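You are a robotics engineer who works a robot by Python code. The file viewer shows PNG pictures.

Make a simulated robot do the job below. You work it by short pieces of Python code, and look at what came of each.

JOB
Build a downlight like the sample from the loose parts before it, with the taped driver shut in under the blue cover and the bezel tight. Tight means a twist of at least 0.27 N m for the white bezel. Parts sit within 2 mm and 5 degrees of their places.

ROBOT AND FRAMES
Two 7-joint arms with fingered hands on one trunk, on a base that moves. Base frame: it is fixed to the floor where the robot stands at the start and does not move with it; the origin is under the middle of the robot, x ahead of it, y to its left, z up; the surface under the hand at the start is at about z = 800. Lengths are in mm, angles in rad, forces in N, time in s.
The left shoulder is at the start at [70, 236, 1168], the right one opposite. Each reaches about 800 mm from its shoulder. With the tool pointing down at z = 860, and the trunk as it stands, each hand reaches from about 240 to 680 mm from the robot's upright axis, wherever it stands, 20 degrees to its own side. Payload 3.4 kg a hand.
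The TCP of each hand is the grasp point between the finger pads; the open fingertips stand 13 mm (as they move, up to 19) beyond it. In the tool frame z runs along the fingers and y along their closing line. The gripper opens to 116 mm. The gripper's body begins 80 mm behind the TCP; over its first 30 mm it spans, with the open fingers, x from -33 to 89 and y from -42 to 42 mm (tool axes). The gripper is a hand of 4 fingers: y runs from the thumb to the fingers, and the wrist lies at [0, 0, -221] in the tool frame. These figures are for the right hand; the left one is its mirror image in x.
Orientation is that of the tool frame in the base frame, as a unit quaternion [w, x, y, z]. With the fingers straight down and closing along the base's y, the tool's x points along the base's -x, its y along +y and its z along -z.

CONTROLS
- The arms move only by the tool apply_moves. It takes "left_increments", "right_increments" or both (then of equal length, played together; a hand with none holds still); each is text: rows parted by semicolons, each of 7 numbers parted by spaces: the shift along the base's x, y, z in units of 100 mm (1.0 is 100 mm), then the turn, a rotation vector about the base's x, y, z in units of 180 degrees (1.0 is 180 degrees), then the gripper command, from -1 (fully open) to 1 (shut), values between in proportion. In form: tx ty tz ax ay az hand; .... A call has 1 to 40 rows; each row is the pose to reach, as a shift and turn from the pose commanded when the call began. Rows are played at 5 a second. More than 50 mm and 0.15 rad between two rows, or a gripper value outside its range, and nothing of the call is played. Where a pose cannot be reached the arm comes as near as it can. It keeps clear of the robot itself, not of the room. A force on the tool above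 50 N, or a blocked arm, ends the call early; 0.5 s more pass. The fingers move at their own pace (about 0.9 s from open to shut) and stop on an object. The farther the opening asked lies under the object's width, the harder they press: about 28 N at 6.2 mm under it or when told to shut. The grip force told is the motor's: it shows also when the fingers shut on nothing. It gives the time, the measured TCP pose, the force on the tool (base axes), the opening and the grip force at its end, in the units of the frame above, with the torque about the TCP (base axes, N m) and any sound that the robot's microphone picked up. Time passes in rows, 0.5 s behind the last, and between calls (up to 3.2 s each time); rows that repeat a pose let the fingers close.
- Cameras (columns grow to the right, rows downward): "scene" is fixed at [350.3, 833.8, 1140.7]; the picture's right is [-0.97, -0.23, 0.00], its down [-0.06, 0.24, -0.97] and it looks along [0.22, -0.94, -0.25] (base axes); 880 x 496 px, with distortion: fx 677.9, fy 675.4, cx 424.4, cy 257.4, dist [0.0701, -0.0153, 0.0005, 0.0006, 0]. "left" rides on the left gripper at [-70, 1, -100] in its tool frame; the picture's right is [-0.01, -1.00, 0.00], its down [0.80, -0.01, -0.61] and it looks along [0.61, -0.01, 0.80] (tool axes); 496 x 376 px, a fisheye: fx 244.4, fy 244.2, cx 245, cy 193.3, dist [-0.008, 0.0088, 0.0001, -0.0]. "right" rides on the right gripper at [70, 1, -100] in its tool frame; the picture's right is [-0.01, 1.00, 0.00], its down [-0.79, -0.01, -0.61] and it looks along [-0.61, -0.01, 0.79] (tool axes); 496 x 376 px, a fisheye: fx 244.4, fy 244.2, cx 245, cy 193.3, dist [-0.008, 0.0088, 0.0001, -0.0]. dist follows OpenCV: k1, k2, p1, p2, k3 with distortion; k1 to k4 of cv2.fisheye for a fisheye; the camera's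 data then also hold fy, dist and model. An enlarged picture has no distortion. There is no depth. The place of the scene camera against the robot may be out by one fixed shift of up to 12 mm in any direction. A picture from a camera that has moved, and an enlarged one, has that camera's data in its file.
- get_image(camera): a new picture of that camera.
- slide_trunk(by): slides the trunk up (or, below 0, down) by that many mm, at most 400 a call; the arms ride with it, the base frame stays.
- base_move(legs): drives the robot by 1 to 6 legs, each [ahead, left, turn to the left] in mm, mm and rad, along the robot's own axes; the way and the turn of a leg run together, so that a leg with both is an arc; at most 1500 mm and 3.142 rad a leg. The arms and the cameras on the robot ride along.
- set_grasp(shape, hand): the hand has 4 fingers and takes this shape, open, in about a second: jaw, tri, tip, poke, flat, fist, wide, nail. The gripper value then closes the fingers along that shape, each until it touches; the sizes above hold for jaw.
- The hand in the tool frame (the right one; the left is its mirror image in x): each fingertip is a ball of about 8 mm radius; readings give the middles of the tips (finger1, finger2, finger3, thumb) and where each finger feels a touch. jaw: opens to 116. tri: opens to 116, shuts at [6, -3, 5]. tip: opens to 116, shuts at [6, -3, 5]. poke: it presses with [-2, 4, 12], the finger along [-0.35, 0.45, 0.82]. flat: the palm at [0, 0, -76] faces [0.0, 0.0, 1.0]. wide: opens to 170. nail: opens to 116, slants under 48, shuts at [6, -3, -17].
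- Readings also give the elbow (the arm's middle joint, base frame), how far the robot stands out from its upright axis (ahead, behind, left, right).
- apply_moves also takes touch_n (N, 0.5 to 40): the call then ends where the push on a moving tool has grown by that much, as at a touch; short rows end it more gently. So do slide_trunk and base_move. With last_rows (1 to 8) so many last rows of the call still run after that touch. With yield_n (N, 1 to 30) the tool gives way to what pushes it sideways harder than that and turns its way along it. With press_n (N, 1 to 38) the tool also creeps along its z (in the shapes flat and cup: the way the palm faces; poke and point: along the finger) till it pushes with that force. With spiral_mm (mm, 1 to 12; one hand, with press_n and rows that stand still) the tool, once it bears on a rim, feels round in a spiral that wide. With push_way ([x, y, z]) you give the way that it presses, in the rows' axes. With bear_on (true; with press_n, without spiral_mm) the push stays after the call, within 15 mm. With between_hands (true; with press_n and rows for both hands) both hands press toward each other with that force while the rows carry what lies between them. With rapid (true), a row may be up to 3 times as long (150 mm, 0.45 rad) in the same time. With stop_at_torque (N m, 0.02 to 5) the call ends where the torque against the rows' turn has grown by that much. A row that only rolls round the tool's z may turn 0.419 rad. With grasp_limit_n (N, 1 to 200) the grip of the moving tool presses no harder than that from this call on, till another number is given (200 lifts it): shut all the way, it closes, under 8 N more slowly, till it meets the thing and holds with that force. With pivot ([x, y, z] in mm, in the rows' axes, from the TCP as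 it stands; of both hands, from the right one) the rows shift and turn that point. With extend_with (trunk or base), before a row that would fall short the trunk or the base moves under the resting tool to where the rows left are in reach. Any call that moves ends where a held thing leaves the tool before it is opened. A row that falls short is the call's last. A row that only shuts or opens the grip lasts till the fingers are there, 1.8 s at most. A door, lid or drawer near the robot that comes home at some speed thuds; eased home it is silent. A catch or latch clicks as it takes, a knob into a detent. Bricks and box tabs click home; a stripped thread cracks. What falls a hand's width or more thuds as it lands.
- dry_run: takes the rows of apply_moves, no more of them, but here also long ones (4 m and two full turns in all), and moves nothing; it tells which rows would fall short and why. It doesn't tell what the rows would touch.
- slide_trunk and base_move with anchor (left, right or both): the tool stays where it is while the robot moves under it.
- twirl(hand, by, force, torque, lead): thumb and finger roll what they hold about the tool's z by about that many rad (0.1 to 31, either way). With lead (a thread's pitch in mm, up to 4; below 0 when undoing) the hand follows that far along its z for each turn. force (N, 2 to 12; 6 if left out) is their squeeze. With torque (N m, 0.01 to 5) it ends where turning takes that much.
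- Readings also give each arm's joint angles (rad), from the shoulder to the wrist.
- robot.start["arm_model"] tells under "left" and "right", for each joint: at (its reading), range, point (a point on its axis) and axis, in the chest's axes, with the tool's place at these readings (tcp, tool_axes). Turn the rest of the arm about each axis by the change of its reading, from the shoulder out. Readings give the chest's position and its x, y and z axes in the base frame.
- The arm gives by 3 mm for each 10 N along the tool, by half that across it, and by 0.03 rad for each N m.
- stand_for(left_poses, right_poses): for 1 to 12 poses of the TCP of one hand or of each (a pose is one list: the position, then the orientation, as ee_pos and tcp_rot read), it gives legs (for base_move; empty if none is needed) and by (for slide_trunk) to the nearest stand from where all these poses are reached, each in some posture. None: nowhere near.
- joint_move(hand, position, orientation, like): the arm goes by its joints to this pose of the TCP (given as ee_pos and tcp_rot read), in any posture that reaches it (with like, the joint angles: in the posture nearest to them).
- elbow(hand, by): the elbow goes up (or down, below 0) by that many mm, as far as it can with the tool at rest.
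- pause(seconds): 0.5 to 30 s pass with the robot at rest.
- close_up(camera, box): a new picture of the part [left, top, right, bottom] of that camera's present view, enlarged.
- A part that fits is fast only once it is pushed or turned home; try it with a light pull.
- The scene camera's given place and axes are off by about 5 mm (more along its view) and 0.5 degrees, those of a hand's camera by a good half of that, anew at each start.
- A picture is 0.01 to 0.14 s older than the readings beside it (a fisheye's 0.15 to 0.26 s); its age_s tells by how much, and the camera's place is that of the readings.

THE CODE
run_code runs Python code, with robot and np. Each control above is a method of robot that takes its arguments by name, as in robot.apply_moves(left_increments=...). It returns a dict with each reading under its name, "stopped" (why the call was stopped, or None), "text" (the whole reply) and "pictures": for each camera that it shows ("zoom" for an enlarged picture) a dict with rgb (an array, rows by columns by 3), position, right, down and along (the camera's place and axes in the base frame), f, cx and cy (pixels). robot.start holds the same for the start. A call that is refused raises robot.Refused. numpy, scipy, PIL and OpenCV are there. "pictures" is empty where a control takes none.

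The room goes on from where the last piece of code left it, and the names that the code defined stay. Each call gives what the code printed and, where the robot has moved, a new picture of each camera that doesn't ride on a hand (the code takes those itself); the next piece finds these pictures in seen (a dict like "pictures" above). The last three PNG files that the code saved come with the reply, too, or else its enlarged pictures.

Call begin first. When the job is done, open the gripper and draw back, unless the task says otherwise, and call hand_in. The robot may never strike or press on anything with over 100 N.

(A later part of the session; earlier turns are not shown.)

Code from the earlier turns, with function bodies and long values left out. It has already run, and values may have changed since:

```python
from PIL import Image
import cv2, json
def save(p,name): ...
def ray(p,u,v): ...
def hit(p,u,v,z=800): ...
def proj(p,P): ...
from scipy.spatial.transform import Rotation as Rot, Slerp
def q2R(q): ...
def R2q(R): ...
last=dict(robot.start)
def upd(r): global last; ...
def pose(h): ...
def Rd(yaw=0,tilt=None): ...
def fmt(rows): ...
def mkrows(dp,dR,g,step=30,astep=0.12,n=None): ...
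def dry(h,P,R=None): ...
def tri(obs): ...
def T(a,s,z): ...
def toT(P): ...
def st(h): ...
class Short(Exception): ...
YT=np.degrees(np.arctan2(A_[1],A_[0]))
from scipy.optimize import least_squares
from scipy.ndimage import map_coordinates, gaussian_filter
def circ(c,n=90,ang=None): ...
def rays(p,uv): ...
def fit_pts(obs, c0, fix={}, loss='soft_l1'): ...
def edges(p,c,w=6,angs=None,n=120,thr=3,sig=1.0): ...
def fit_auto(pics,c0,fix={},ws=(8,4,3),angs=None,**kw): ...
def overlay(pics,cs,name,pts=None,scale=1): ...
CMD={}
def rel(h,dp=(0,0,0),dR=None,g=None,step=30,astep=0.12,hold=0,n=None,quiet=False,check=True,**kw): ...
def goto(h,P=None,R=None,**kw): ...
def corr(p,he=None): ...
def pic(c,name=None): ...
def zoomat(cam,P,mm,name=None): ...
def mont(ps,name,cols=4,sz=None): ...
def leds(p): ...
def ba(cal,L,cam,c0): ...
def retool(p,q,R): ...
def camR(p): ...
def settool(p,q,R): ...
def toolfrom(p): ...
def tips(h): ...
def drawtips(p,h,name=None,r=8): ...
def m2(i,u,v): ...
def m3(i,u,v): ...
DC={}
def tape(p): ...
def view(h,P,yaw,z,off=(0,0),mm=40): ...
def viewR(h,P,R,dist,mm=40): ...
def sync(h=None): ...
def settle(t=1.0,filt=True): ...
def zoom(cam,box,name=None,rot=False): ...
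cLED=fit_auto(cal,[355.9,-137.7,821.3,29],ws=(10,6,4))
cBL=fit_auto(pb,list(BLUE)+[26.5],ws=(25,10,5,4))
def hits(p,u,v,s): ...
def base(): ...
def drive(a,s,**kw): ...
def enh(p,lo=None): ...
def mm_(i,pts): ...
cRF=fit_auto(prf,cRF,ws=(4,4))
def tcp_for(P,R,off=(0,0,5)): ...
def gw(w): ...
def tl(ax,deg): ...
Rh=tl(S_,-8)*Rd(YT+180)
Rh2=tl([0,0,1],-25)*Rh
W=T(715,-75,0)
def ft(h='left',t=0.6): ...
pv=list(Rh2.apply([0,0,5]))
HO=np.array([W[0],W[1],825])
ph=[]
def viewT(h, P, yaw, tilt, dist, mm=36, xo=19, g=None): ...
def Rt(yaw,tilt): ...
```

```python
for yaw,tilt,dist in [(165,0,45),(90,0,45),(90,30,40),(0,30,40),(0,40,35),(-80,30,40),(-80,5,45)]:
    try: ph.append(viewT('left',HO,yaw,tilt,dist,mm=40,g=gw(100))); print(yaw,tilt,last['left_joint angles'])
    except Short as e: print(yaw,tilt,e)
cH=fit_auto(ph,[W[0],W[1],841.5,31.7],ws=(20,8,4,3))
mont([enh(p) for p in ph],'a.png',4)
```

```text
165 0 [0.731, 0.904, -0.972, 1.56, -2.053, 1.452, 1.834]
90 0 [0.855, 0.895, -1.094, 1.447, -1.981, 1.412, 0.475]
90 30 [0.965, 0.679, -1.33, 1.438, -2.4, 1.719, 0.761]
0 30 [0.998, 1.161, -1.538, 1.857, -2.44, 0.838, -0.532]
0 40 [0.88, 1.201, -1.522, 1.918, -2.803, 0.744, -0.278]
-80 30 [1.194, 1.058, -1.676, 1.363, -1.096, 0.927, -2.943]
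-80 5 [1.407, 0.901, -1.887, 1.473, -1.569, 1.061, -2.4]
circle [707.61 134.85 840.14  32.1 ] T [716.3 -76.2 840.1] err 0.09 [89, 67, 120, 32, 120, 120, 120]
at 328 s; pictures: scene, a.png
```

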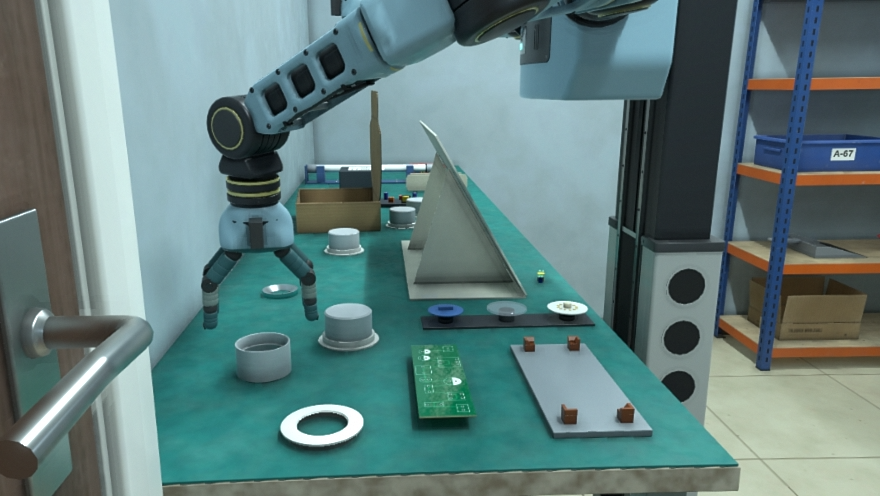

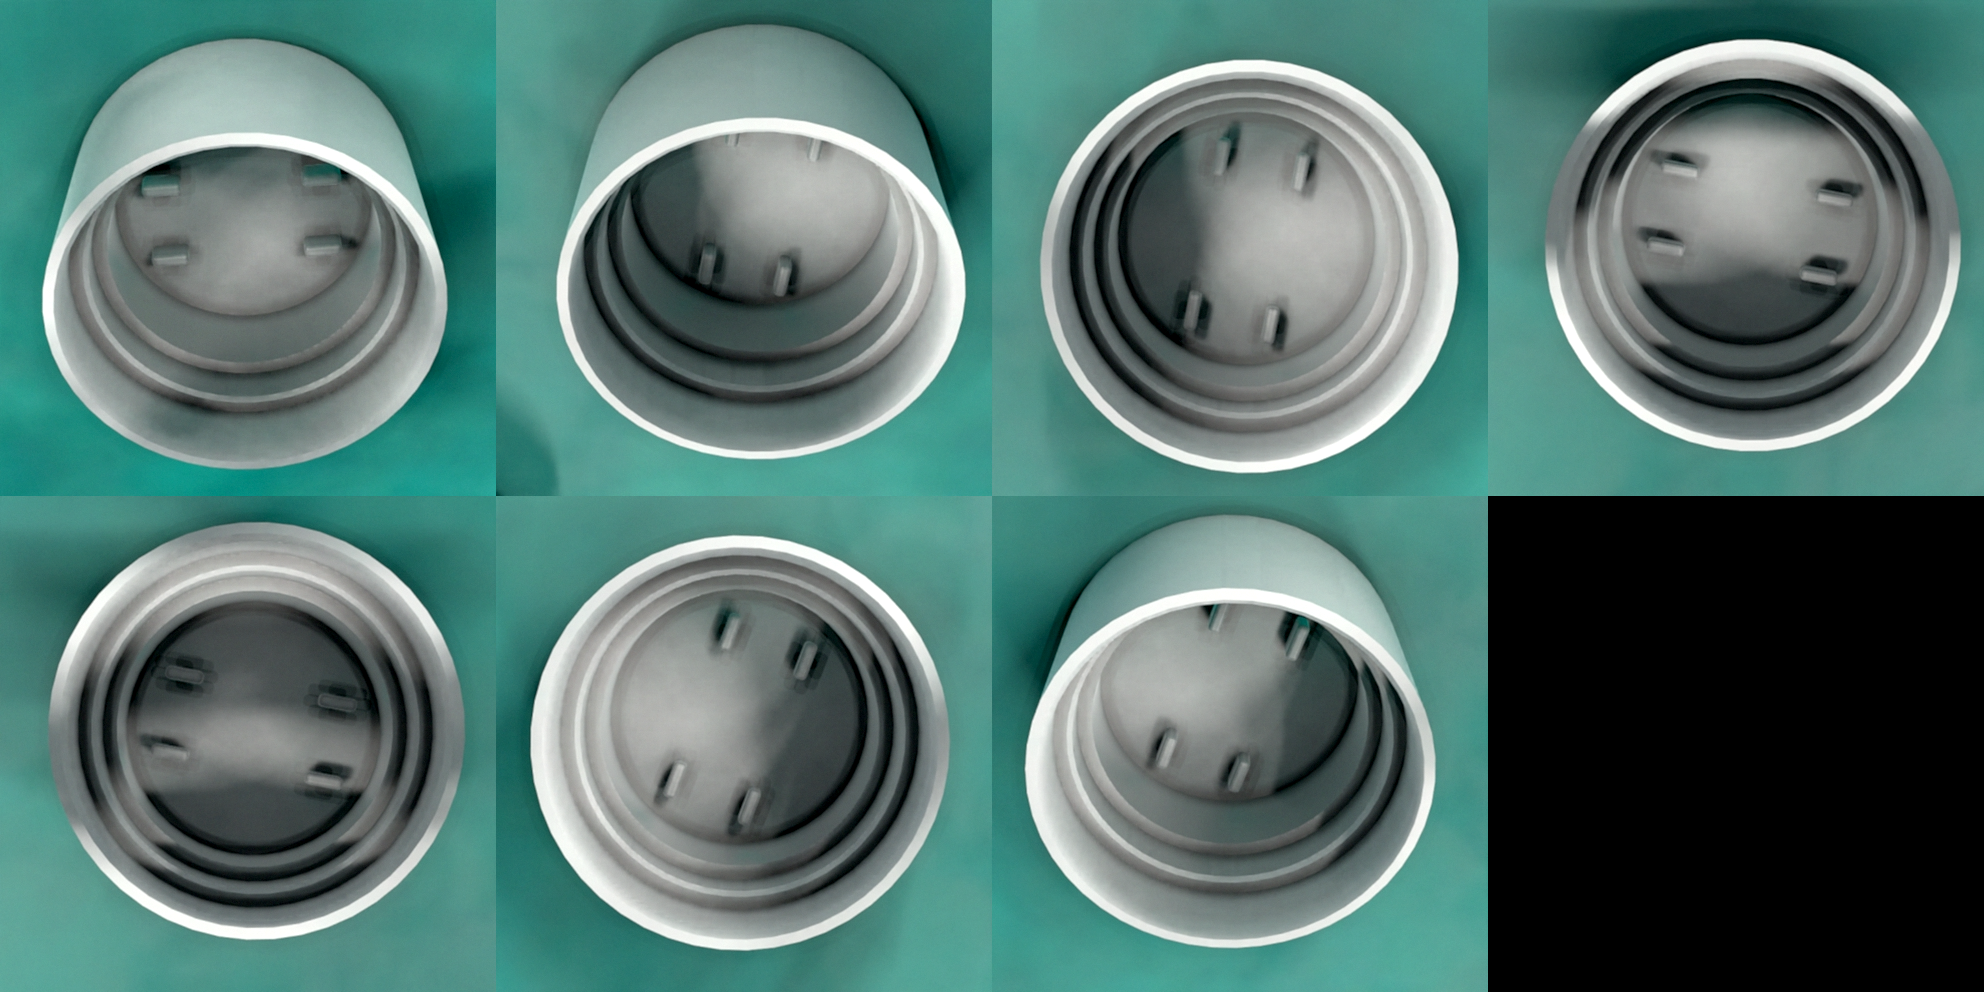

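```python
def align(p,c,angs=None,ws=(8,4,3),fixz=False,**kw):
    # shift the picture's camera so that the circle c fits
    fix={3:c[3]}
    if fixz: fix[2]=c[2]
    cc=np.array(c,float)
    for w in ws: cc,e=fit_pts([(p,edges(p,cc,w,angs,**kw))],cc,fix)
    q=dict(p); q['position']=p['position']+(np.array(c[:3])-cc[:3]); q['shift']=np.array(c[:3])-cc[:3]; q['e']=e
    return q
pa=[align(p,cH) for p in ph]
print([(q['shift'].round(1),round(q['e'],2)) for q in pa])
def m4(i,pts): return (pa[i],[(u-496*(i%4),v-496*(i//4)) for u,v in pts])
fx={0:cH[0],1:cH[1]}; cs={}
for nm,obs,c0 in [
 ('rim in',[m4(2,[(1052,265),(1446,265),(1250,72),(1250,461)]),m4(0,[(55,300),(435,300),(245,147)]),m4(4,[(255,927)])],[840,30]),
 ('ledge1 in',[m4(2,[(1250,98),(1250,412),(1406,258)]),m4(0,[(250,397),(93,260),(394,260)]),m4(4,[(255,571),(255,881),(103,727),(408,727)]),m4(1,[(760,381),(914,235)]),m4(6,[(1230,876),(1078,725)])],[826,27]),
 ('ledge1 out',[m4(2,[(1250,92),(1250,419),(1413,258)]),m4(0,[(250,404),(86,260),(400,260)]),m4(4,[(255,565)]),m4(1,[(760,388),(921,235)]),m4(6,[(1230,883),(1072,725)])],[826,29]),
 ('ledge2 in',[m4(0,[(250,362),(112,245),(378,245)]),m4(4,[(255,600),(255,846)]),m4(2,[(1250,387),(1250,113)]),m4(6,[(1230,843)])],[818,25]),
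 ('floor',[m4(0,[(250,316),(160,282),(330,280)]),m4(2,[(1250,366),(1374,240)]),m4(5,[(738,843),(611,715)]),m4(6,[(1230,800),(1103,685)]),m4(3,[(1755,345)])],[803,25])]:
    c,e=fit_pts(obs,[cH[0],cH[1]]+c0,fix=fx); print(nm,c.round(1),round(e,2)); cs[nm]=c
tabs=[]
for pts in ([(0,169,260),(1,706,264),(2,1192,311),(3,1835,199),(4,338,702),(5,805,659)],[(0,323,247),(1,732,136),(2,1222,157),(3,1678,170),(4,184,675),(5,748,804),(6,1238,773)],[(0,160,190),(1,783,275),(2,1271,325),(3,1820,278),(4,325,782),(5,730,630)],[(1,815,147),(2,1301,171),(3,1665,246),(4,168,752),(5,674,777),(6,1166,748)]):
    X,r=tri([(pa[i],u-496*(i%4),v-496*(i//4)) for i,u,v in pts]); tabs.append(X); print(X-[cH[0],cH[1],0],r)
tabs=np.array(tabs); d=(tabs[1]+tabs[3]-tabs[0]-tabs[2])/2; SLOT=np.degrees(np.arctan2(d[1],d[0])); print('slot dir',SLOT,SLOT-YT,np.linalg.norm(d),np.linalg.norm(tabs[0]-tabs[2]),np.linalg.norm(tabs[1]-tabs[3]),tabs.mean(0)-[cH[0],cH[1],0])
overlay([enh(pa[i]) for i in (0,2,6)],list(cs.values()),'a.png',pts=tabs)
```

```text
[(array([ 0.2, -0.4, -0.6]), 0.02), (array([-0.2, -0.9, -0.5]), 0.03), (array([ 0. ,  0.1, -0.2]), 0.0), (array([-0.2,  0.9,  0.5]), 0.0), (array([ 0. , -0. , -0.2]), 0.0), (array([ 0.1,  0.1, -0.2]), 0.0), (array([ 0. , -0.2,  0.4]), 0.03)]
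rim in [707.6 134.8 840.7  30.1] 0.04
ledge1 in [707.6 134.8 827.4  25.7] 0.38
ledge1 out [707.6 134.8 827.7  27.1] 0.24
ledge2 in [707.6 134.8 820.2  23.2] 0.4
floor [707.6 134.8 802.7  24.1] 0.28
[  0.68971731 -13.54782919 813.6       ] [3.8 7.9 6.7 8.7 8.  6.2]
[ -3.01028269  13.65217081 813.7       ] [3.9 6.5 5.8 9.3 8.5 5.  5.2]
[  1.88971731 -14.64782919 805.6       ] [6.1 7.2 7.3 8.1 8.  7.1]
[  1.18971731  14.35217081 812.1       ] [4.3 4.5 8.9 9.9 5.1 6. ]
slot dir 94.47665874841049 77.6182599806722 28.37851299839369 8.163945124754337 4.548626166217607 [  0.18971731  -0.04782919 811.25      ]
at 328 s; pictures: a.png
```

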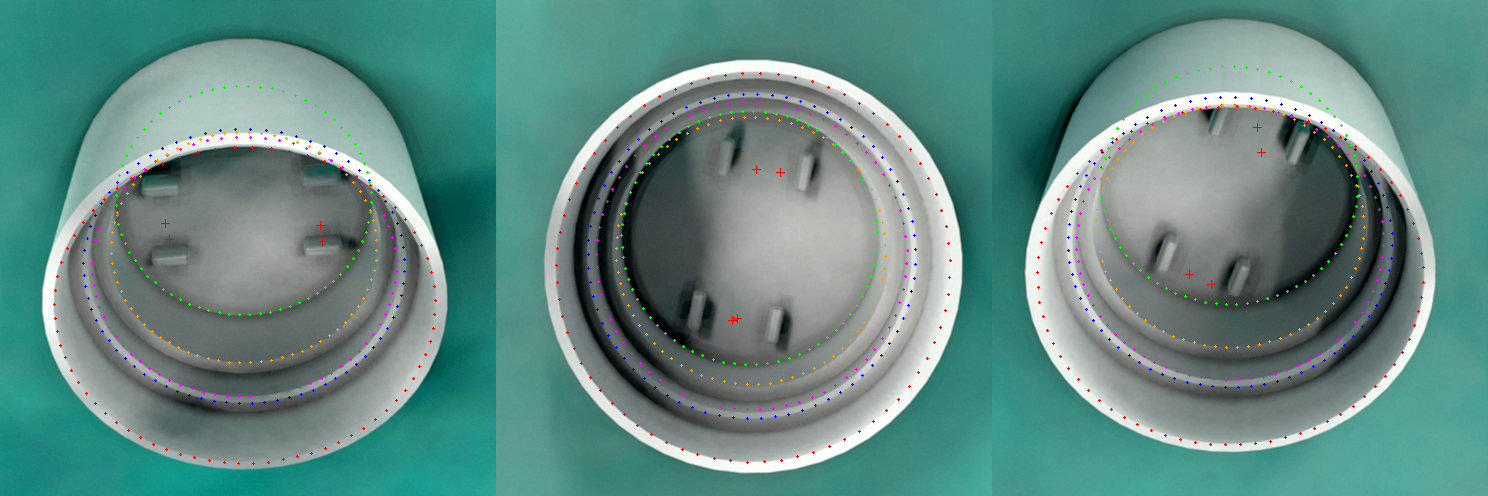

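```python
allp=[(0,169,260),(1,706,264),(2,1192,311),(3,1835,199),(4,338,702),(5,805,659),(0,323,247),(2,1222,157),(3,1678,170),(4,184,675),(5,748,804),(6,1238,773),(0,160,190),(1,783,275),(2,1271,325),(3,1820,278),(4,325,782),(5,730,630),(1,815,147),(2,1301,171),(3,1665,246),(4,168,752),(5,674,777),(6,1166,748)]
gr={}
for i,u,v in allp:
    u-=496*(i%4); v-=496*(i//4); X=hit(pa[i],u,v,806)-[cH[0],cH[1],0]
    gr.setdefault((X[0]>-0.08*X[1],X[1]>0),[]).append((pa[i],u,v))
tabs={}
for k,o in gr.items():
    X,r=tri(o); tabs[k]=X; print(k,X-[cH[0],cH[1],0],r)
d=(tabs[(True,True)]+tabs[(False,True)]-tabs[(True,False)]-tabs[(False,False)])/2
SLOT=np.degrees(np.arctan2(d[1],d[0])); print('slot',SLOT,SLOT-YT,np.linalg.norm(d),np.linalg.norm(tabs[(True,True)]-tabs[(False,True)]))
rs=np.arange(21,33,0.1); zs_=np.arange(800,843,0.25)
acc=np.zeros((len(zs_),len(rs)));cnt=acc.copy()
t=np.linspace(0,2*np.pi,48,endpoint=False)
RR,ZZ,TT=np.meshgrid(rs,zs_,t); P=np.stack([cH[0]+RR*np.cos(TT),cH[1]+RR*np.sin(TT),ZZ],-1)
for p in pa:
    g=np.log(gaussian_filter(p['rgb'].astype(float).mean(2),1.0)+10); gy,gx=np.gradient(g); gm=np.minimum(np.hypot(gx,gy),0.05)
    Q=P-p['position']; zc=Q@p['along']; u=p['cx']+p['f']*(Q@p['right'])/zc; v=p['cy']+p['f']*(Q@p['down'])/zc
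    val=map_coordinates(gm,[v,u],order=1)
    k=(840.3-ZZ)/(-Q[...,2]); X=P-Q*k[...,None]; vis=np.hypot(X[...,0]-cH[0],X[...,1]-cH[1])<29.3
    acc+=(val*vis).sum(2); cnt+=vis.sum(2)
E=acc/np.maximum(cnt,1); E[cnt<30]=0
import matplotlib; matplotlib.use('Agg'); import matplotlib.pyplot as plt
plt.figure(figsize=(8,10)); plt.imshow(E,origin='lower',extent=[rs[0],rs[-1],zs_[0],zs_[-1]],aspect='auto'); plt.grid(alpha=.3); plt.savefig('a.png'); plt.close()
```

```text
(np.True_, np.False_) [  9.08971731 -13.84782919 806.        ] [0.5 0.3 0.  0.5 0.1 0.3]
(np.False_, np.False_) [ -5.81028269 -15.44782919 806.4       ] [0.5 0.1 0.2 0.5 0.4 0.2]
(np.True_, np.True_) [  5.88971731  15.05217081 806.7       ] [0.4 0.4 0.2 0.8 0.4 0.3 0.4]
(np.False_, np.True_) [ -8.71028269  13.75217081 805.8       ] [0.1 0.4 0.1 0.  0.3]
slot 95.99360524659043 79.13520647885215 29.209715849353955 14.685366866374189
Traceback (most recent call last):
  File "code42", line 23, in <module>
    import matplotlib; matplotlib.use('Agg'); import matplotlib.pyplot as plt
    ^^^^^^^^^^^^^^^^^
ModuleNotFoundError: No module named 'matplotlib'
at 328 s; pictures: none, as the robot has not moved
```

```python
from scipy.ndimage import maximum_filter
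pk=np.argwhere((E==maximum_filter(E,size=(13,9)))&(E>0.006))
for i,j in pk: print('z %.1f r %.1f %.3f'%(zs_[i],rs[j],E[i,j]))
im=cv2.applyColorMap((np.clip(E/E.max(),0,1)*255).astype(np.uint8)[::-1],cv2.COLORMAP_VIRIDIS)[...,::-1]
Image.fromarray(cv2.resize(im,None,fx=5,fy=5)).save('a.png')
```

```text
z 800.0 r 26.8 0.028
z 800.0 r 28.0 0.025
z 801.5 r 30.2 0.031
z 804.2 r 21.5 0.034
z 804.8 r 24.1 0.046
z 804.8 r 29.3 0.031
z 805.2 r 31.0 0.035
z 807.8 r 26.9 0.028
z 808.2 r 32.9 0.037
z 812.2 r 30.4 0.038
z 815.2 r 21.3 0.026
z 817.2 r 27.5 0.041
z 817.2 r 28.9 0.037
z 818.8 r 24.1 0.040
z 818.8 r 32.5 0.031
z 820.2 r 26.8 0.047
z 821.2 r 25.1 0.033
z 822.5 r 30.8 0.040
z 826.5 r 26.3 0.045
z 827.2 r 27.4 0.049
z 827.5 r 21.8 0.027
z 828.2 r 29.7 0.048
z 829.5 r 25.7 0.038
z 829.8 r 24.0 0.033
z 832.5 r 23.6 0.032
z 832.8 r 26.5 0.038
z 833.5 r 21.0 0.025
z 834.8 r 24.2 0.034
z 838.0 r 21.8 0.031
z 838.0 r 30.9 0.019
z 839.0 r 30.2 0.019
z 842.8 r 25.1 0.029
z 842.8 r 27.2 0.027
z 842.8 r 29.1 0.034
at 328 s; pictures: a.png
```

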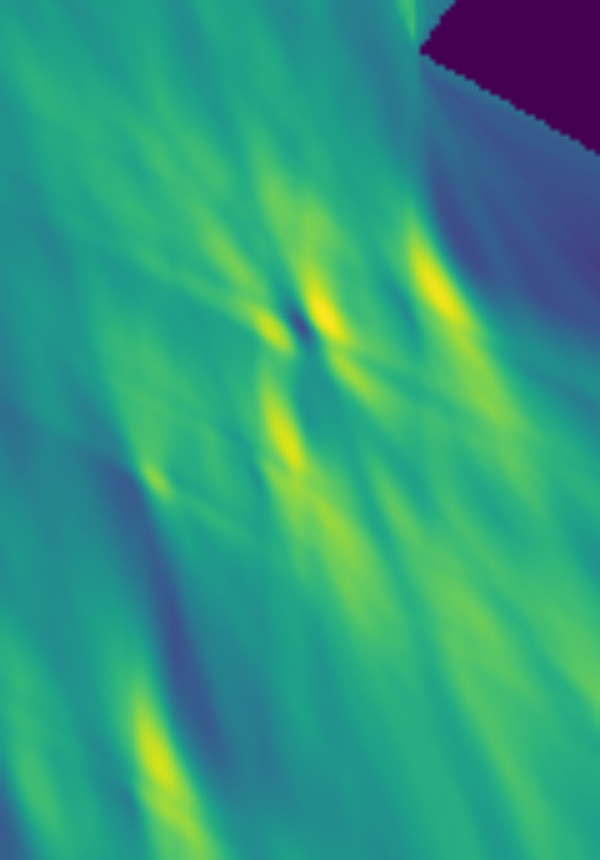

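```python
goto('left',T(670,-100,950),Rd(YT),quiet=True)
goto('left',T(620,-80,980),Rd(YT+80),g=gw(40))
r=drive(-62,-380); r=drive(-62,-530)
DRV=np.array([406.2,-342.5,813.])
Rg=Rt(76,30)
goto('left',T(290,-330,930),Rd(YT+80),quiet=True)
goto('left',T(285,-440,900),Rg)
pd=[]
for dist,off in [(50,0),(35,0)]:
    pd.append(viewT('left',DRV,76,30,dist,mm=32,g=gw(40)))
pd.append(viewT('left',DRV,76,0,45,mm=32,xo=0))
mont(pd,'a.png'); print(last['left_joint angles'])
```

```text
left pos [616.3 102.1 979.9] z [ 0.004 -0.001 -1.   ] y [-0.993 -0.119 -0.004] F [0.7, -0.1, -0.7] T [0.01, 0.01, -0.02] w 40.0 gf 0.2 stop None
base (array([ -62. , -380.9, 1270.2]), np.float64(0.3023002161605476)) stop None
left [341.1 -82.5 980.1] 40.0 0.1
right [ 332.3 -720.4 1175.5] 116.1 0.0
base (array([ -62.4, -528.7, 1270.8]), np.float64(0.3040720344859102)) stop None
left [ 341.4 -228.7  980.3] 40.0 0.1
right [ 333.5 -868.  1175.1] 116.1 0.0
left pos [ 398.7 -339.3  899.6] z [-0.024  0.505 -0.863] y [-0.999 -0.052 -0.002] F [-0.4, 0.0, 1.0] T [-0.01, 0.0, -0.02] w 40.0 gf 0.0 stop None
[1.292, 0.571, -1.899, 1.957, -1.997, 1.227, 1.246]
at 350 s; pictures: scene, a.png
```

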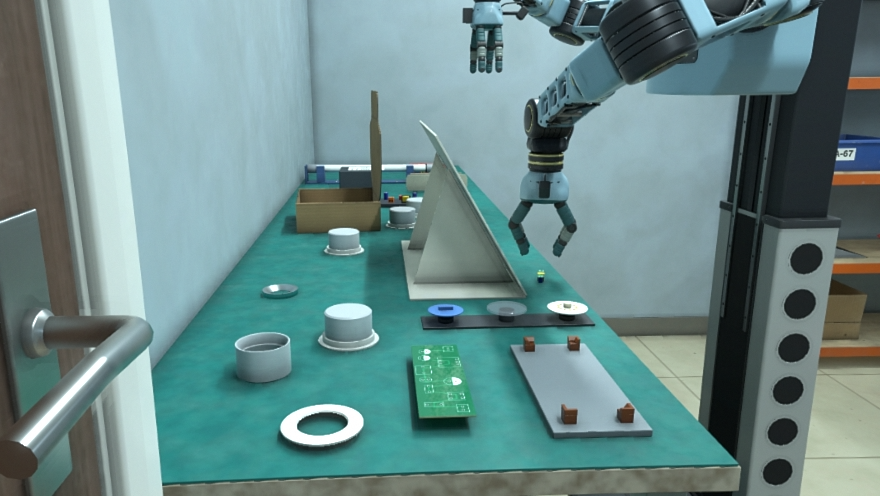

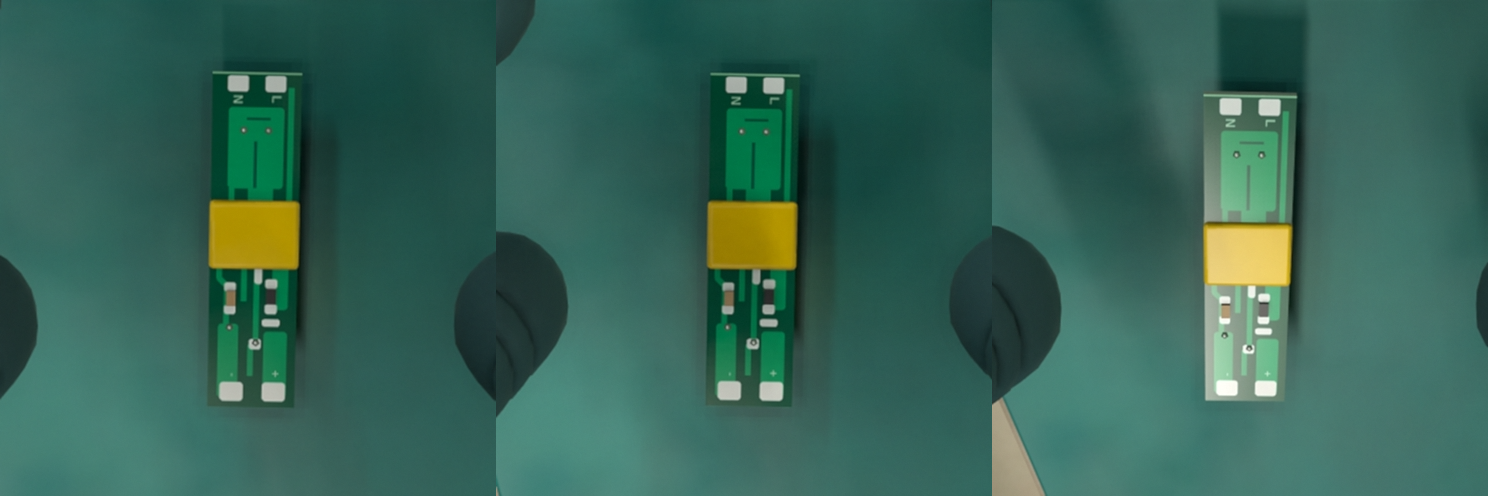

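```python
for nm,pts in dict(N=[(0,213,72),(1,711,73),(2,1203,95)],L=[(0,303,74),(1,801,75),(2,1297,97)],m=[(0,208,405),(1,706,404),(2,1205,400)],p=[(0,294,407),(1,792,406),(2,1284,401)],
   t1=[(0,209,201),(1,708,201),(2,1204,225)],t2=[(0,299,202),(1,797,202),(2,1292,226)],t3=[(0,209,268),(1,708,269),(2,1205,284)],t4=[(0,298,269),(1,796,269),(2,1290,285)],
   pN=[(0,238,84),(1,736,85),(2,1230,107)],pL=[(0,276,84),(1,774,86),(2,1269,108)],pm=[(0,231,391),(1,729,391),(2,1227,388)],pp=[(0,273,392),(1,771,391),(2,1265,388)]).items():
    X,r=tri([(pd[i],u-496*i,v) for i,u,v in pts]); DC[nm]=X; print(nm,X,r)
d=(DC['N']+DC['L']-DC['m']-DC['p'])/2; DDIR=np.degrees(np.arctan2(d[1],d[0])); print('len',np.linalg.norm(d),'dir',DDIR,'w',np.linalg.norm(DC['N']-DC['L']),np.linalg.norm(DC['t1']-DC['t2']))
dcen=(DC['N']+DC['L']+DC['m']+DC['p'])/4; tcen=(DC['t1']+DC['t2']+DC['t3']+DC['t4'])/4; print(dcen,tcen)
# touch the bench with the far pair, in the grasp orientation, 60 mm to the right of the driver
Rg=Rt(DDIR-YT,30)
Pt=T(285,-530,0)
goto('left',tcp_for([Pt[0],Pt[1],850],Rg,(19,0,5)),Rg,g=gw(20),quiet=True)
goto('left',tcp_for([Pt[0],Pt[1],813],Rg,(19,0,5)),Rg,step=10,quiet=True); settle()
for i in range(8):
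    rel('left',(0,0,-1),quiet=True); f,_=ft()
    print(round((CMD['left'][0]+Rg.apply([19,0,5]))[2],1),f,last.get('left_touch') if 'left_touch' in last['text'] else '')
    if f[2]>2: break
rel('left',(0,0,45),step=10)
```

```text
N [ 400.  -319.2  813.4] [0.5 0.2 0.6]
L [ 411.7 -318.9  813.3] [0.5 0.2 0.6]
m [ 401.4 -363.3  813.9] [0.5 0.2 0.6]
p [ 412.9 -363.1  813.7] [0.5 0.2 0.5]
t1 [ 400.4 -336.   814.3] [0.3 0.2 0.4]
t2 [ 412.1 -335.5  814.3] [0.4 0.1 0.5]
t3 [ 400.8 -345.1  813.2] [0.4 0.2 0.5]
t4 [ 412.5 -344.5  813.5] [0.4 0.2 0.5]
pN [ 403.4 -320.6  813.1] [0.4 0.2 0.5]
pL [ 408.3 -320.5  813.3] [0.5 0.2 0.6]
pm [ 404.4 -361.4  813.4] [0.5 0.2 0.5]
pp [ 410.  -361.3  813.2] [0.5 0.2 0.5]
len 44.1714274163741 dir 91.68659112631916 w 11.704272724095237 11.710678887237966
[ 406.5   -341.125  813.575] [ 406.45  -340.275  813.825]
812.0 [0.46 0.15 0.07] 
811.0 [ 0.27  0.09 -0.3 ] 
810.0 [-0.1  -0.06  0.08] 
809.0 [ 0.36 -0.12  1.4 ] [None, [23.2, 18.8, 14.2], [22.7, -18.4, 14.6], None]
808.0 [0.11 0.84 5.39] [None, [22.9, 19.5, 13.7], [23.6, -18.8, 14.5], None]
left pos [ 425.8 -412.4  866.1] z [-0.015  0.499 -0.867] y [-1.    -0.024  0.004] F [-0.6, -0.2, -0.1] T [-0.02, -0.02, -0.04] w 20.6 gf 0.1 stop None
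at 361 s; pictures: scene
```

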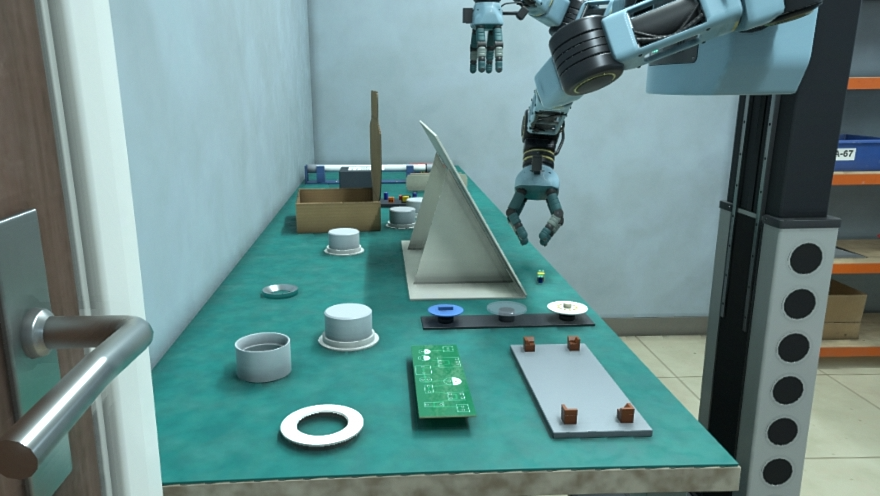

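```python
FP=(19,0,5)
gp=np.array([dcen[0],dcen[1]+0.4,812.0])
goto('left',tcp_for(gp+[0,0,38],Rg,FP),Rg,g=gw(22),quiet=True); settle()
goto('left',tcp_for(gp,Rg,FP),Rg,step=8,quiet=True); settle(); st('left')
p1=zoomat('left',dcen,32)
print(hit(p1,*np.mean([proj(p1,DC[k])[0] for k in ('pN','pL','pm','pp')],0),813.3))
overlay([p1],[],'a.png',pts=[DC[k] for k in ('pN','pL','pm','pp')]+[gp])
zoomat('scene',dcen+[0,0,10],20,'b.png');
```

```text
left pos [ 405.9 -327.4  825.5] z [-0.015  0.499 -0.867] y [-1.    -0.024  0.004] F [-0.6, 0.4, 0.2] T [0.01, -0.01, -0.04] w 22.7 gf 0.0 stop None
[ 406.51226752 -340.57911937  813.3       ]
at 366 s; pictures: scene, a.png, b.png
```

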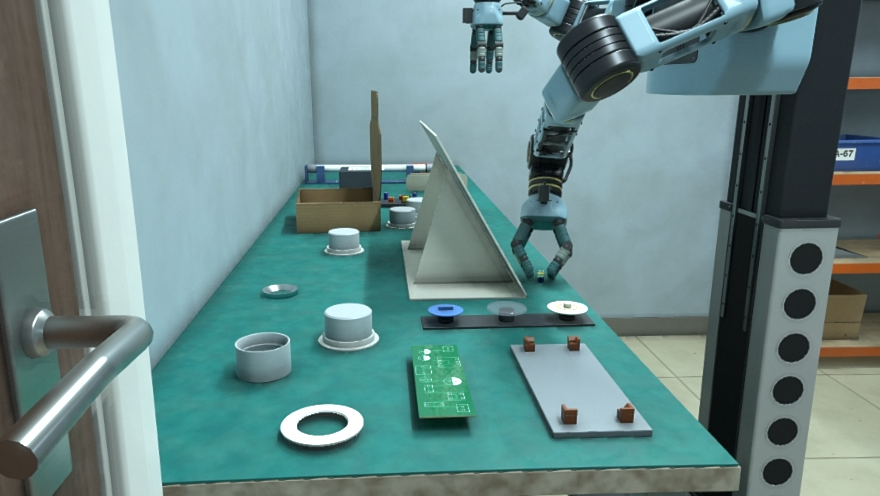

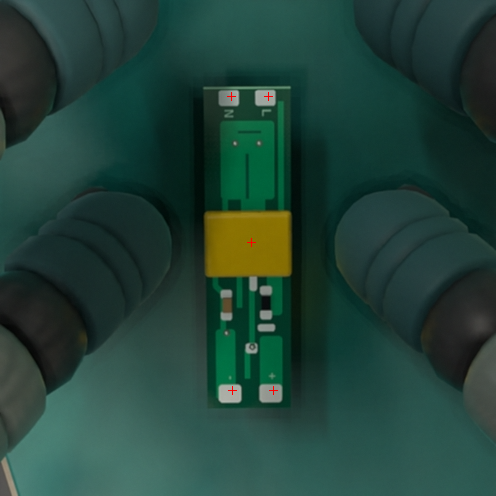

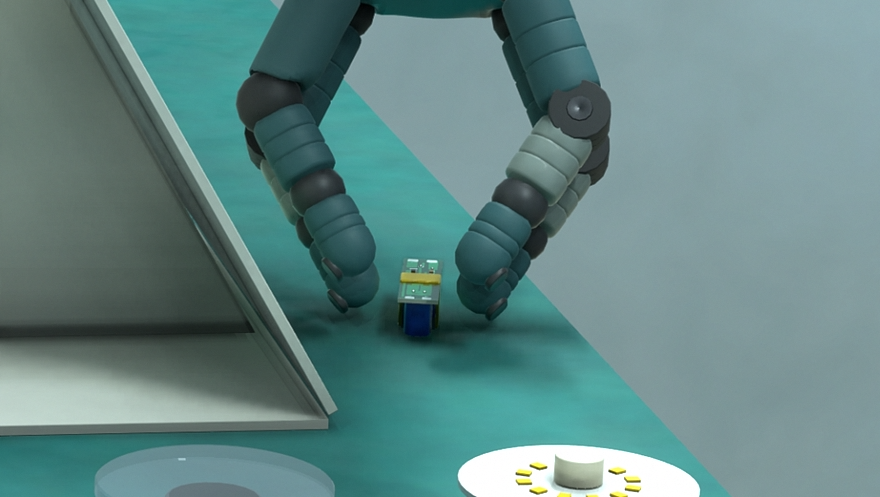

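```python
rel('left',(-0.6,0,0),quiet=True); settle(0.5)
r=rel('left',g=gw(4),hold=5,grasp_limit_n=4); print(last['left_fingertips'])
p2=zoomat('left',dcen,32)
rel('left',(0,0,12),step=3); settle(); print(last['left_fingertips'])
p3=zoomat('left',dcen+[0,0,12],32)
mont([p2,p3],'a.png'); zoomat('scene',dcen+[0,0,10],20,'b.png');
```

```text
left pos [ 405.9 -329.1  825.5] z [-0.015  0.499 -0.867] y [-1.    -0.024  0.004] F [1.1, 0.0, 0.2] T [-0.02, -0.01, -0.02] w 3.7 gf 0.0 stop None
   ! left_touch: [-, [17.9, 5.4, 5.0], [18.9, -8.3, 7.2], -]
[[-19.3, 10.0, 5.1], [19.0, 10.3, 4.2], [18.6, -12.3, 6.3], [-19.3, -10.5, 3.7]]
left pos [ 404.5 -328.9  836.6] z [-0.015  0.499 -0.867] y [-1.    -0.024  0.004] F [-0.6, -0.1, -0.8] T [-0.01, -0.05, 0.0] w 5.0 gf 0.0 stop None
   ! left_touch: [-, [17.7, 5.9, 3.9], [17.4, -4.8, 4.0], -]
[[-19.3, 10.0, 5.1], [19.0, 10.3, 4.2], [19.4, -10.6, 4.8], [-19.3, -10.5, 3.7]]
at 372 s; pictures: scene, a.png, b.png
```

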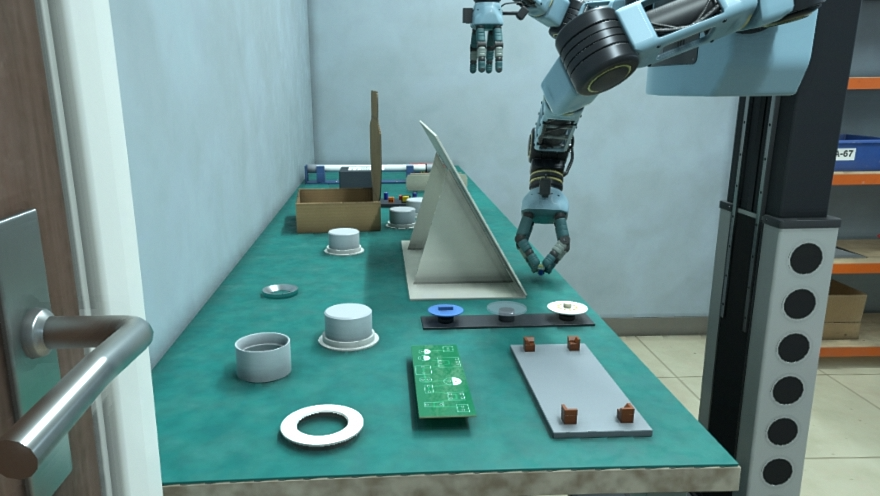

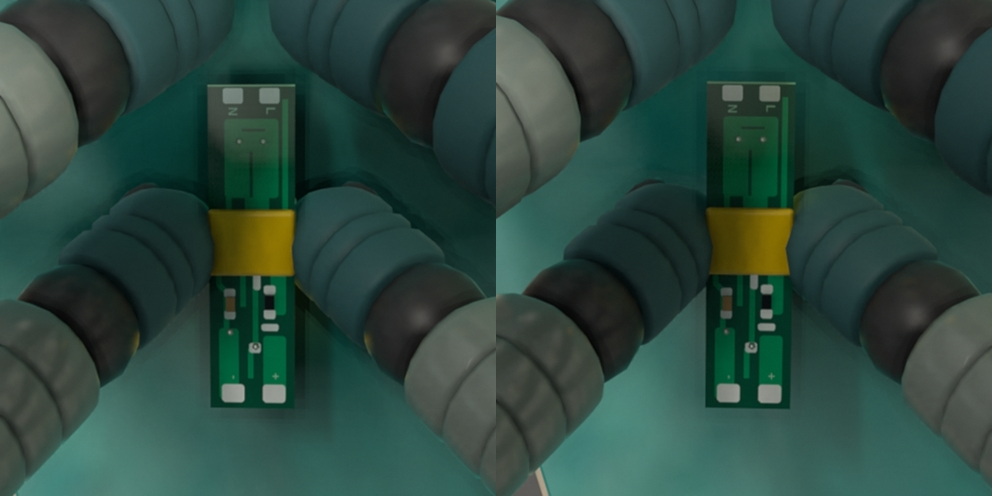

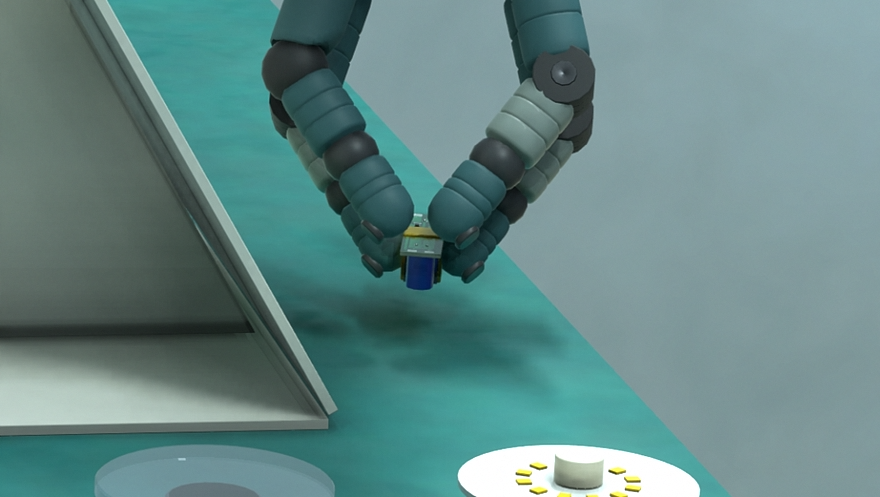

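```python
rel('left',(0,0,-10),step=3,quiet=True)
r=rel('left',g=1.0,hold=5,grasp_limit_n=4); print(last['left_fingertips'])
settle(); p2=zoomat('left',dcen,32)
rel('left',(0,0,10),step=3); settle(3); print(last['left_fingertips'],last['left_grasp_force'])
p3=zoomat('left',dcen+[0,0,12],32)
mont([p2,p3],'a.png'); zoomat('scene',dcen+[0,0,10],20,'b.png');
```

```text
left pos [ 405.  -327.2  826.6] z [-0.015  0.499 -0.867] y [-1.    -0.024  0.004] F [0.3, -0.2, -0.1] T [-0.01, 0.0, 0.02] w 1.2 gf 4.5 stop None
   ! left_touch: [-, [17.8, 6.1, 3.5], [17.7, -4.8, 4.8], -]
[[-19.4, 6.7, 3.7], [19.0, 10.3, 4.2], [19.4, -10.6, 4.8], [-19.1, -7.7, 4.3]]
left pos [ 405.5 -327.8  837. ] z [-0.015  0.499 -0.867] y [-1.    -0.024  0.004] F [0.5, 0.8, 0.5] T [0.01, -0.02, 0.01] w 1.2 gf 3.8 stop None
   ! left_touch: [-, [17.8, 5.2, 4.0], [18.6, -4.9, 3.4], -]
[[-19.4, 6.7, 3.7], [19.0, 10.3, 4.2], [19.4, -10.6, 4.8], [-19.1, -7.7, 4.3]] 4.0
at 380 s; pictures: scene, a.png, b.png
```

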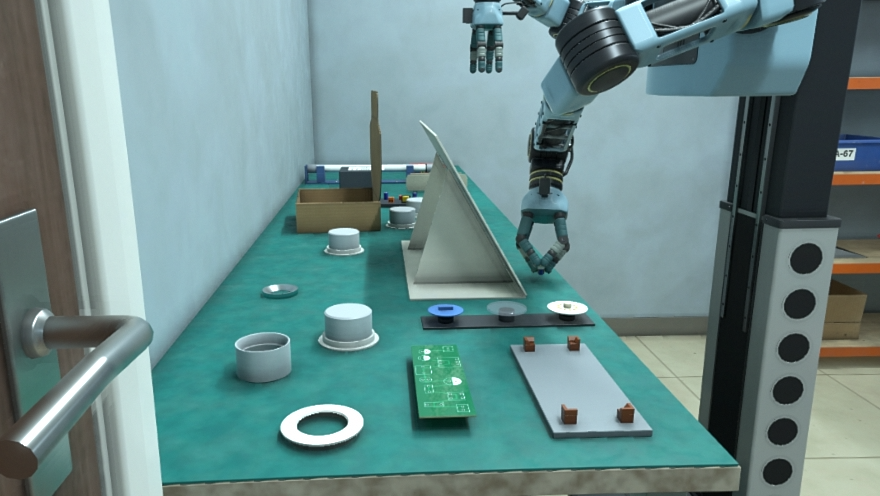

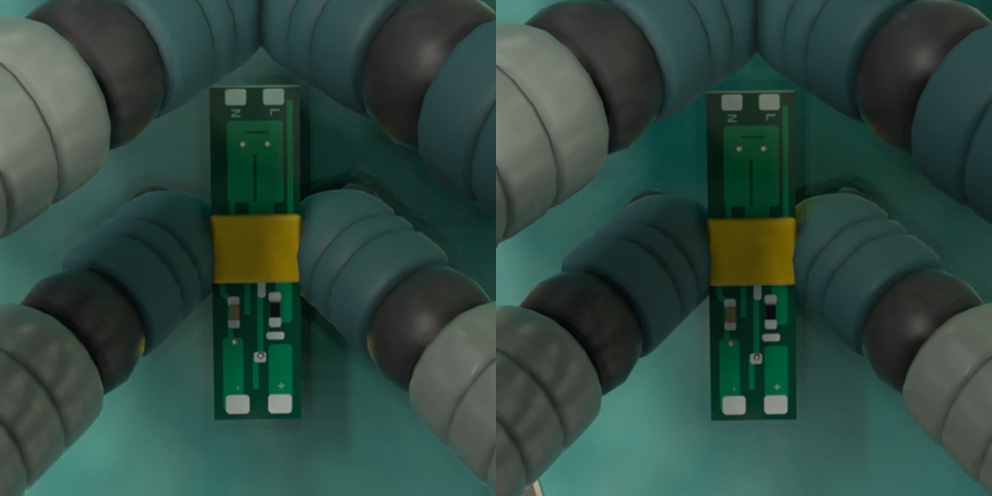

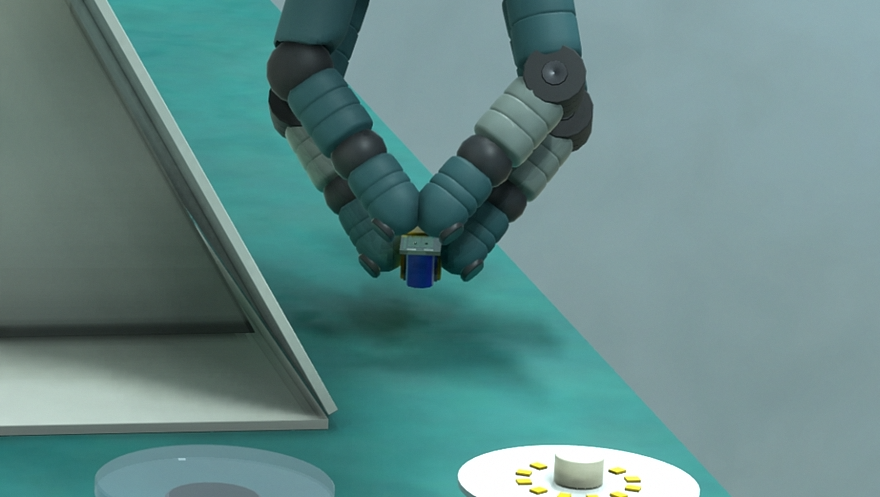

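```python
SC=np.zeros(6)
_corr=corr
def corr(p,he=None):
    if p.get('cam')=='scene':
        if 'raw' not in p: p['raw']={k:np.array(p[k]) for k in ('position','right','down','along')}
        he=SC if he is None else he; dR=Rot.from_rotvec(he[3:])
        p['position']=p['raw']['position']+he[:3]
        for k in ('right','down','along'): p[k]=dR.apply(p['raw'][k])
        return p
    return _corr(p,he)
cBL[2]=821.6
items=[cH,cLED,cBL,cRF]
zs=[zoomat('scene',c[:3],25) for c in items]
overlay(zs[:2],items,'a.png'); overlay(zs[2:],items,'b.png')
```

```text
at 380 s; pictures: a.png, b.png
```

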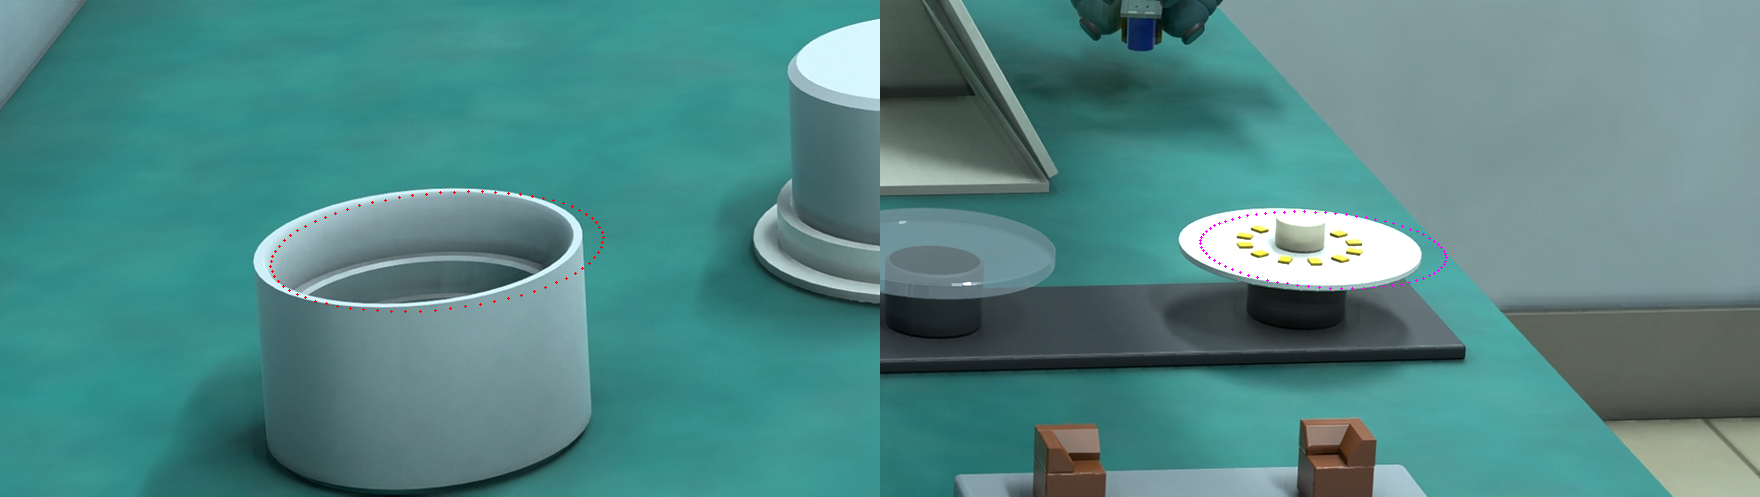

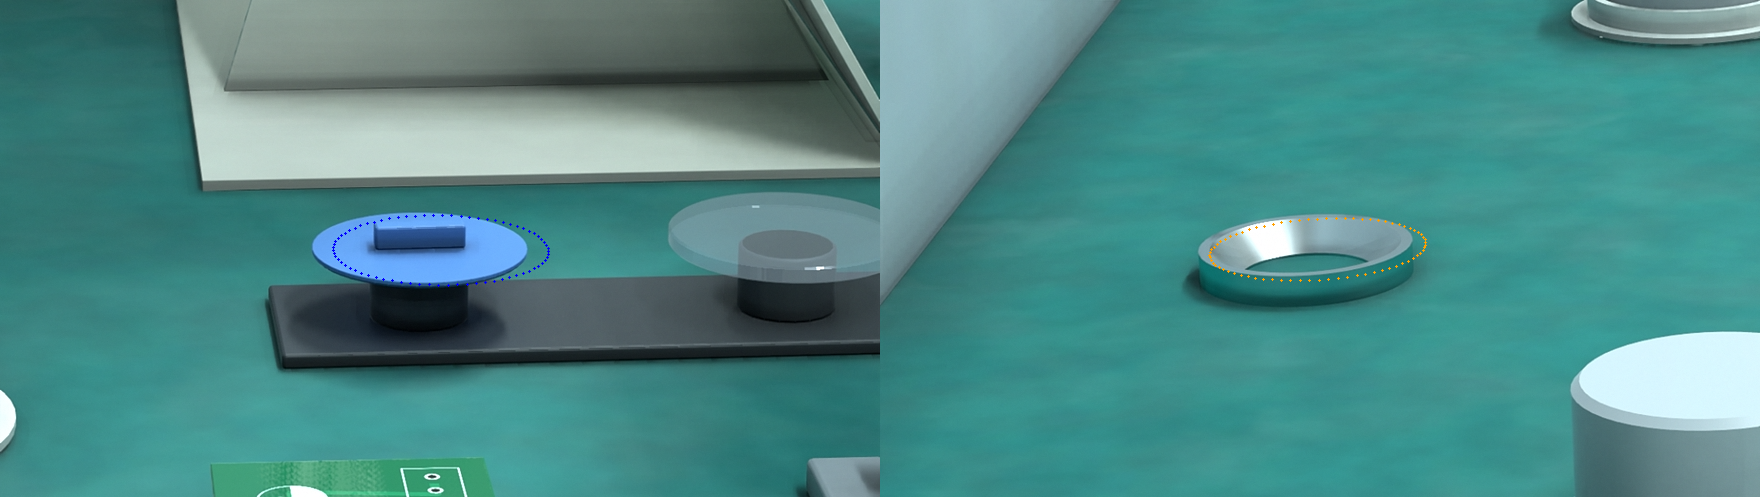

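```python
ext=[(254,583,188,308),(299,541,208,286),(313,527,213,284),(318,533,214,277)]
def f(x):
    o=[]
    for p,c,e in zip(zs,items,ext):
        q=dict(p); corr(q,x); uv=proj(q,circ(c,180))
        o+=[(uv[:,0].min()-e[0]),(uv[:,0].max()-e[1]),uv[:,1].min()-e[2],uv[:,1].max()-e[3]]
    return np.r_[np.array(o)/1.5,x[:3]/9,x[3:]/0.01]
s=least_squares(f,np.zeros(6),x_scale=[1,1,1,.002,.002,.002]); SC=s.x; print(SC,(s.fun[:16]*1.5).round(1))
rel('left',(0,0,70),step=15,quiet=True)
goto('left',T(320,-300,940),Rg,step=20,quiet=True)
Rp=Rt(SLOT-YT,30)
goto('left',T(390,-230,940),Rp,step=20)
r=drive(-62,-380); r=drive(215,-380)
p=zoomat('left',CMD['left'][0]+Rp.apply(FP),32,'a.png')
```

```text
[-6.65813239  2.79766793  3.41569507  0.00239429  0.00071229  0.00134457] [-0.7  0.7  0.4  0.1 -1.3  0.6  1.2  0.2  0.2  0.6 -0.6 -1.7 -0.1  0.   0.5 -0.1]
left pos [ 441.9 -106.4  937.6] z [-0.05   0.494 -0.868] y [-0.994 -0.108 -0.004] F [-0.3, 0.0, -0.6] T [0.0, -0.01, 0.0] w 1.1 gf 4.4 stop None
   ! left_touch: [-, [17.8, 5.2, 3.5], [18.1, -5.0, 4.1], -]
base (array([ -63.5, -380.4, 1271.1]), np.float64(0.3038512706702825)) stop None
left [389.7 -81.1 939.9] 1.1 3.6
right [ 332.  -719.  1176.4] 116.1 0.1
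base (array([ 214.9, -380.8, 1270.3]), np.float64(0.3038512706702825)) stop None
left [666.4 -80.1 937.6] 1.1 3.8
right [ 608.3 -719.1 1174.7] 116.1 0.0
at 393 s; pictures: scene, a.png
```

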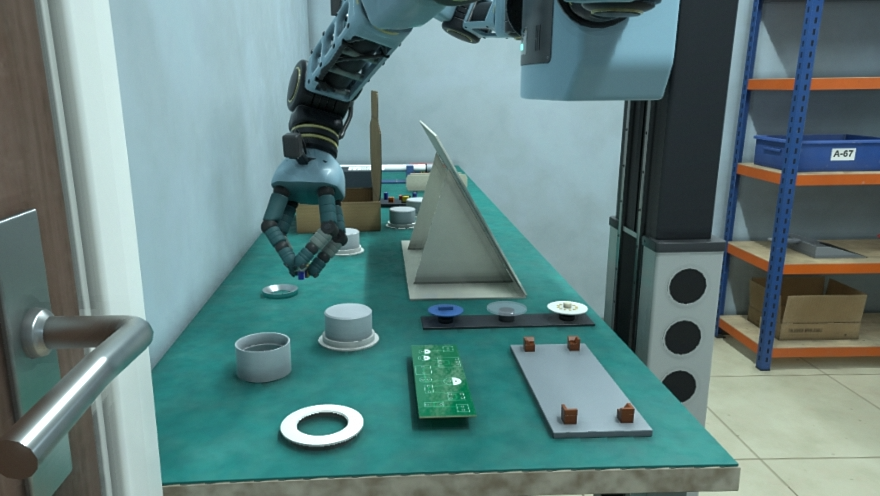

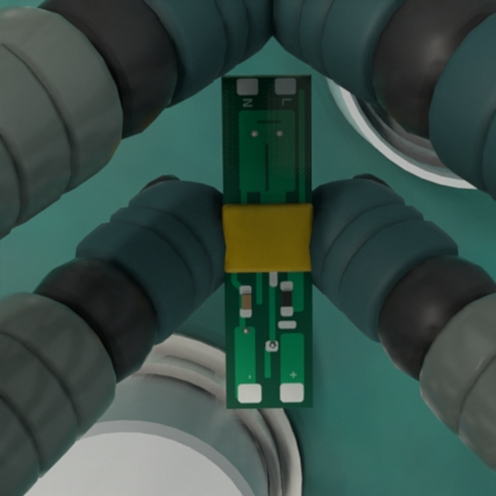

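```python
goto('left',tcp_for([cH[0],cH[1],890],Rp,FP),Rp,step=15,quiet=True); settle()
goto('left',tcp_for([cH[0],cH[1],862],Rp,FP),Rp,step=8); settle()
pA=zoomat('left',[cH[0],cH[1],845],38); pS=zoomat('scene',[cH[0],cH[1],850],30)
overlay([enh(pA)],[cH],'a.png',scale=2); overlay([pS],[cH],'b.png',scale=1.5)
```

```text
left pos [706.1 148.2 876.2] z [-0.051  0.497 -0.866] y [-0.995 -0.1    0.001] F [0.6, 0.4, 0.1] T [-0.01, 0.04, -0.01] w 1.1 gf 3.9 stop None
   ! left_touch: [-, [17.9, 5.6, 3.7], [17.4, -4.5, 3.8], -]
at 397 s; pictures: scene, a.png, b.png
```

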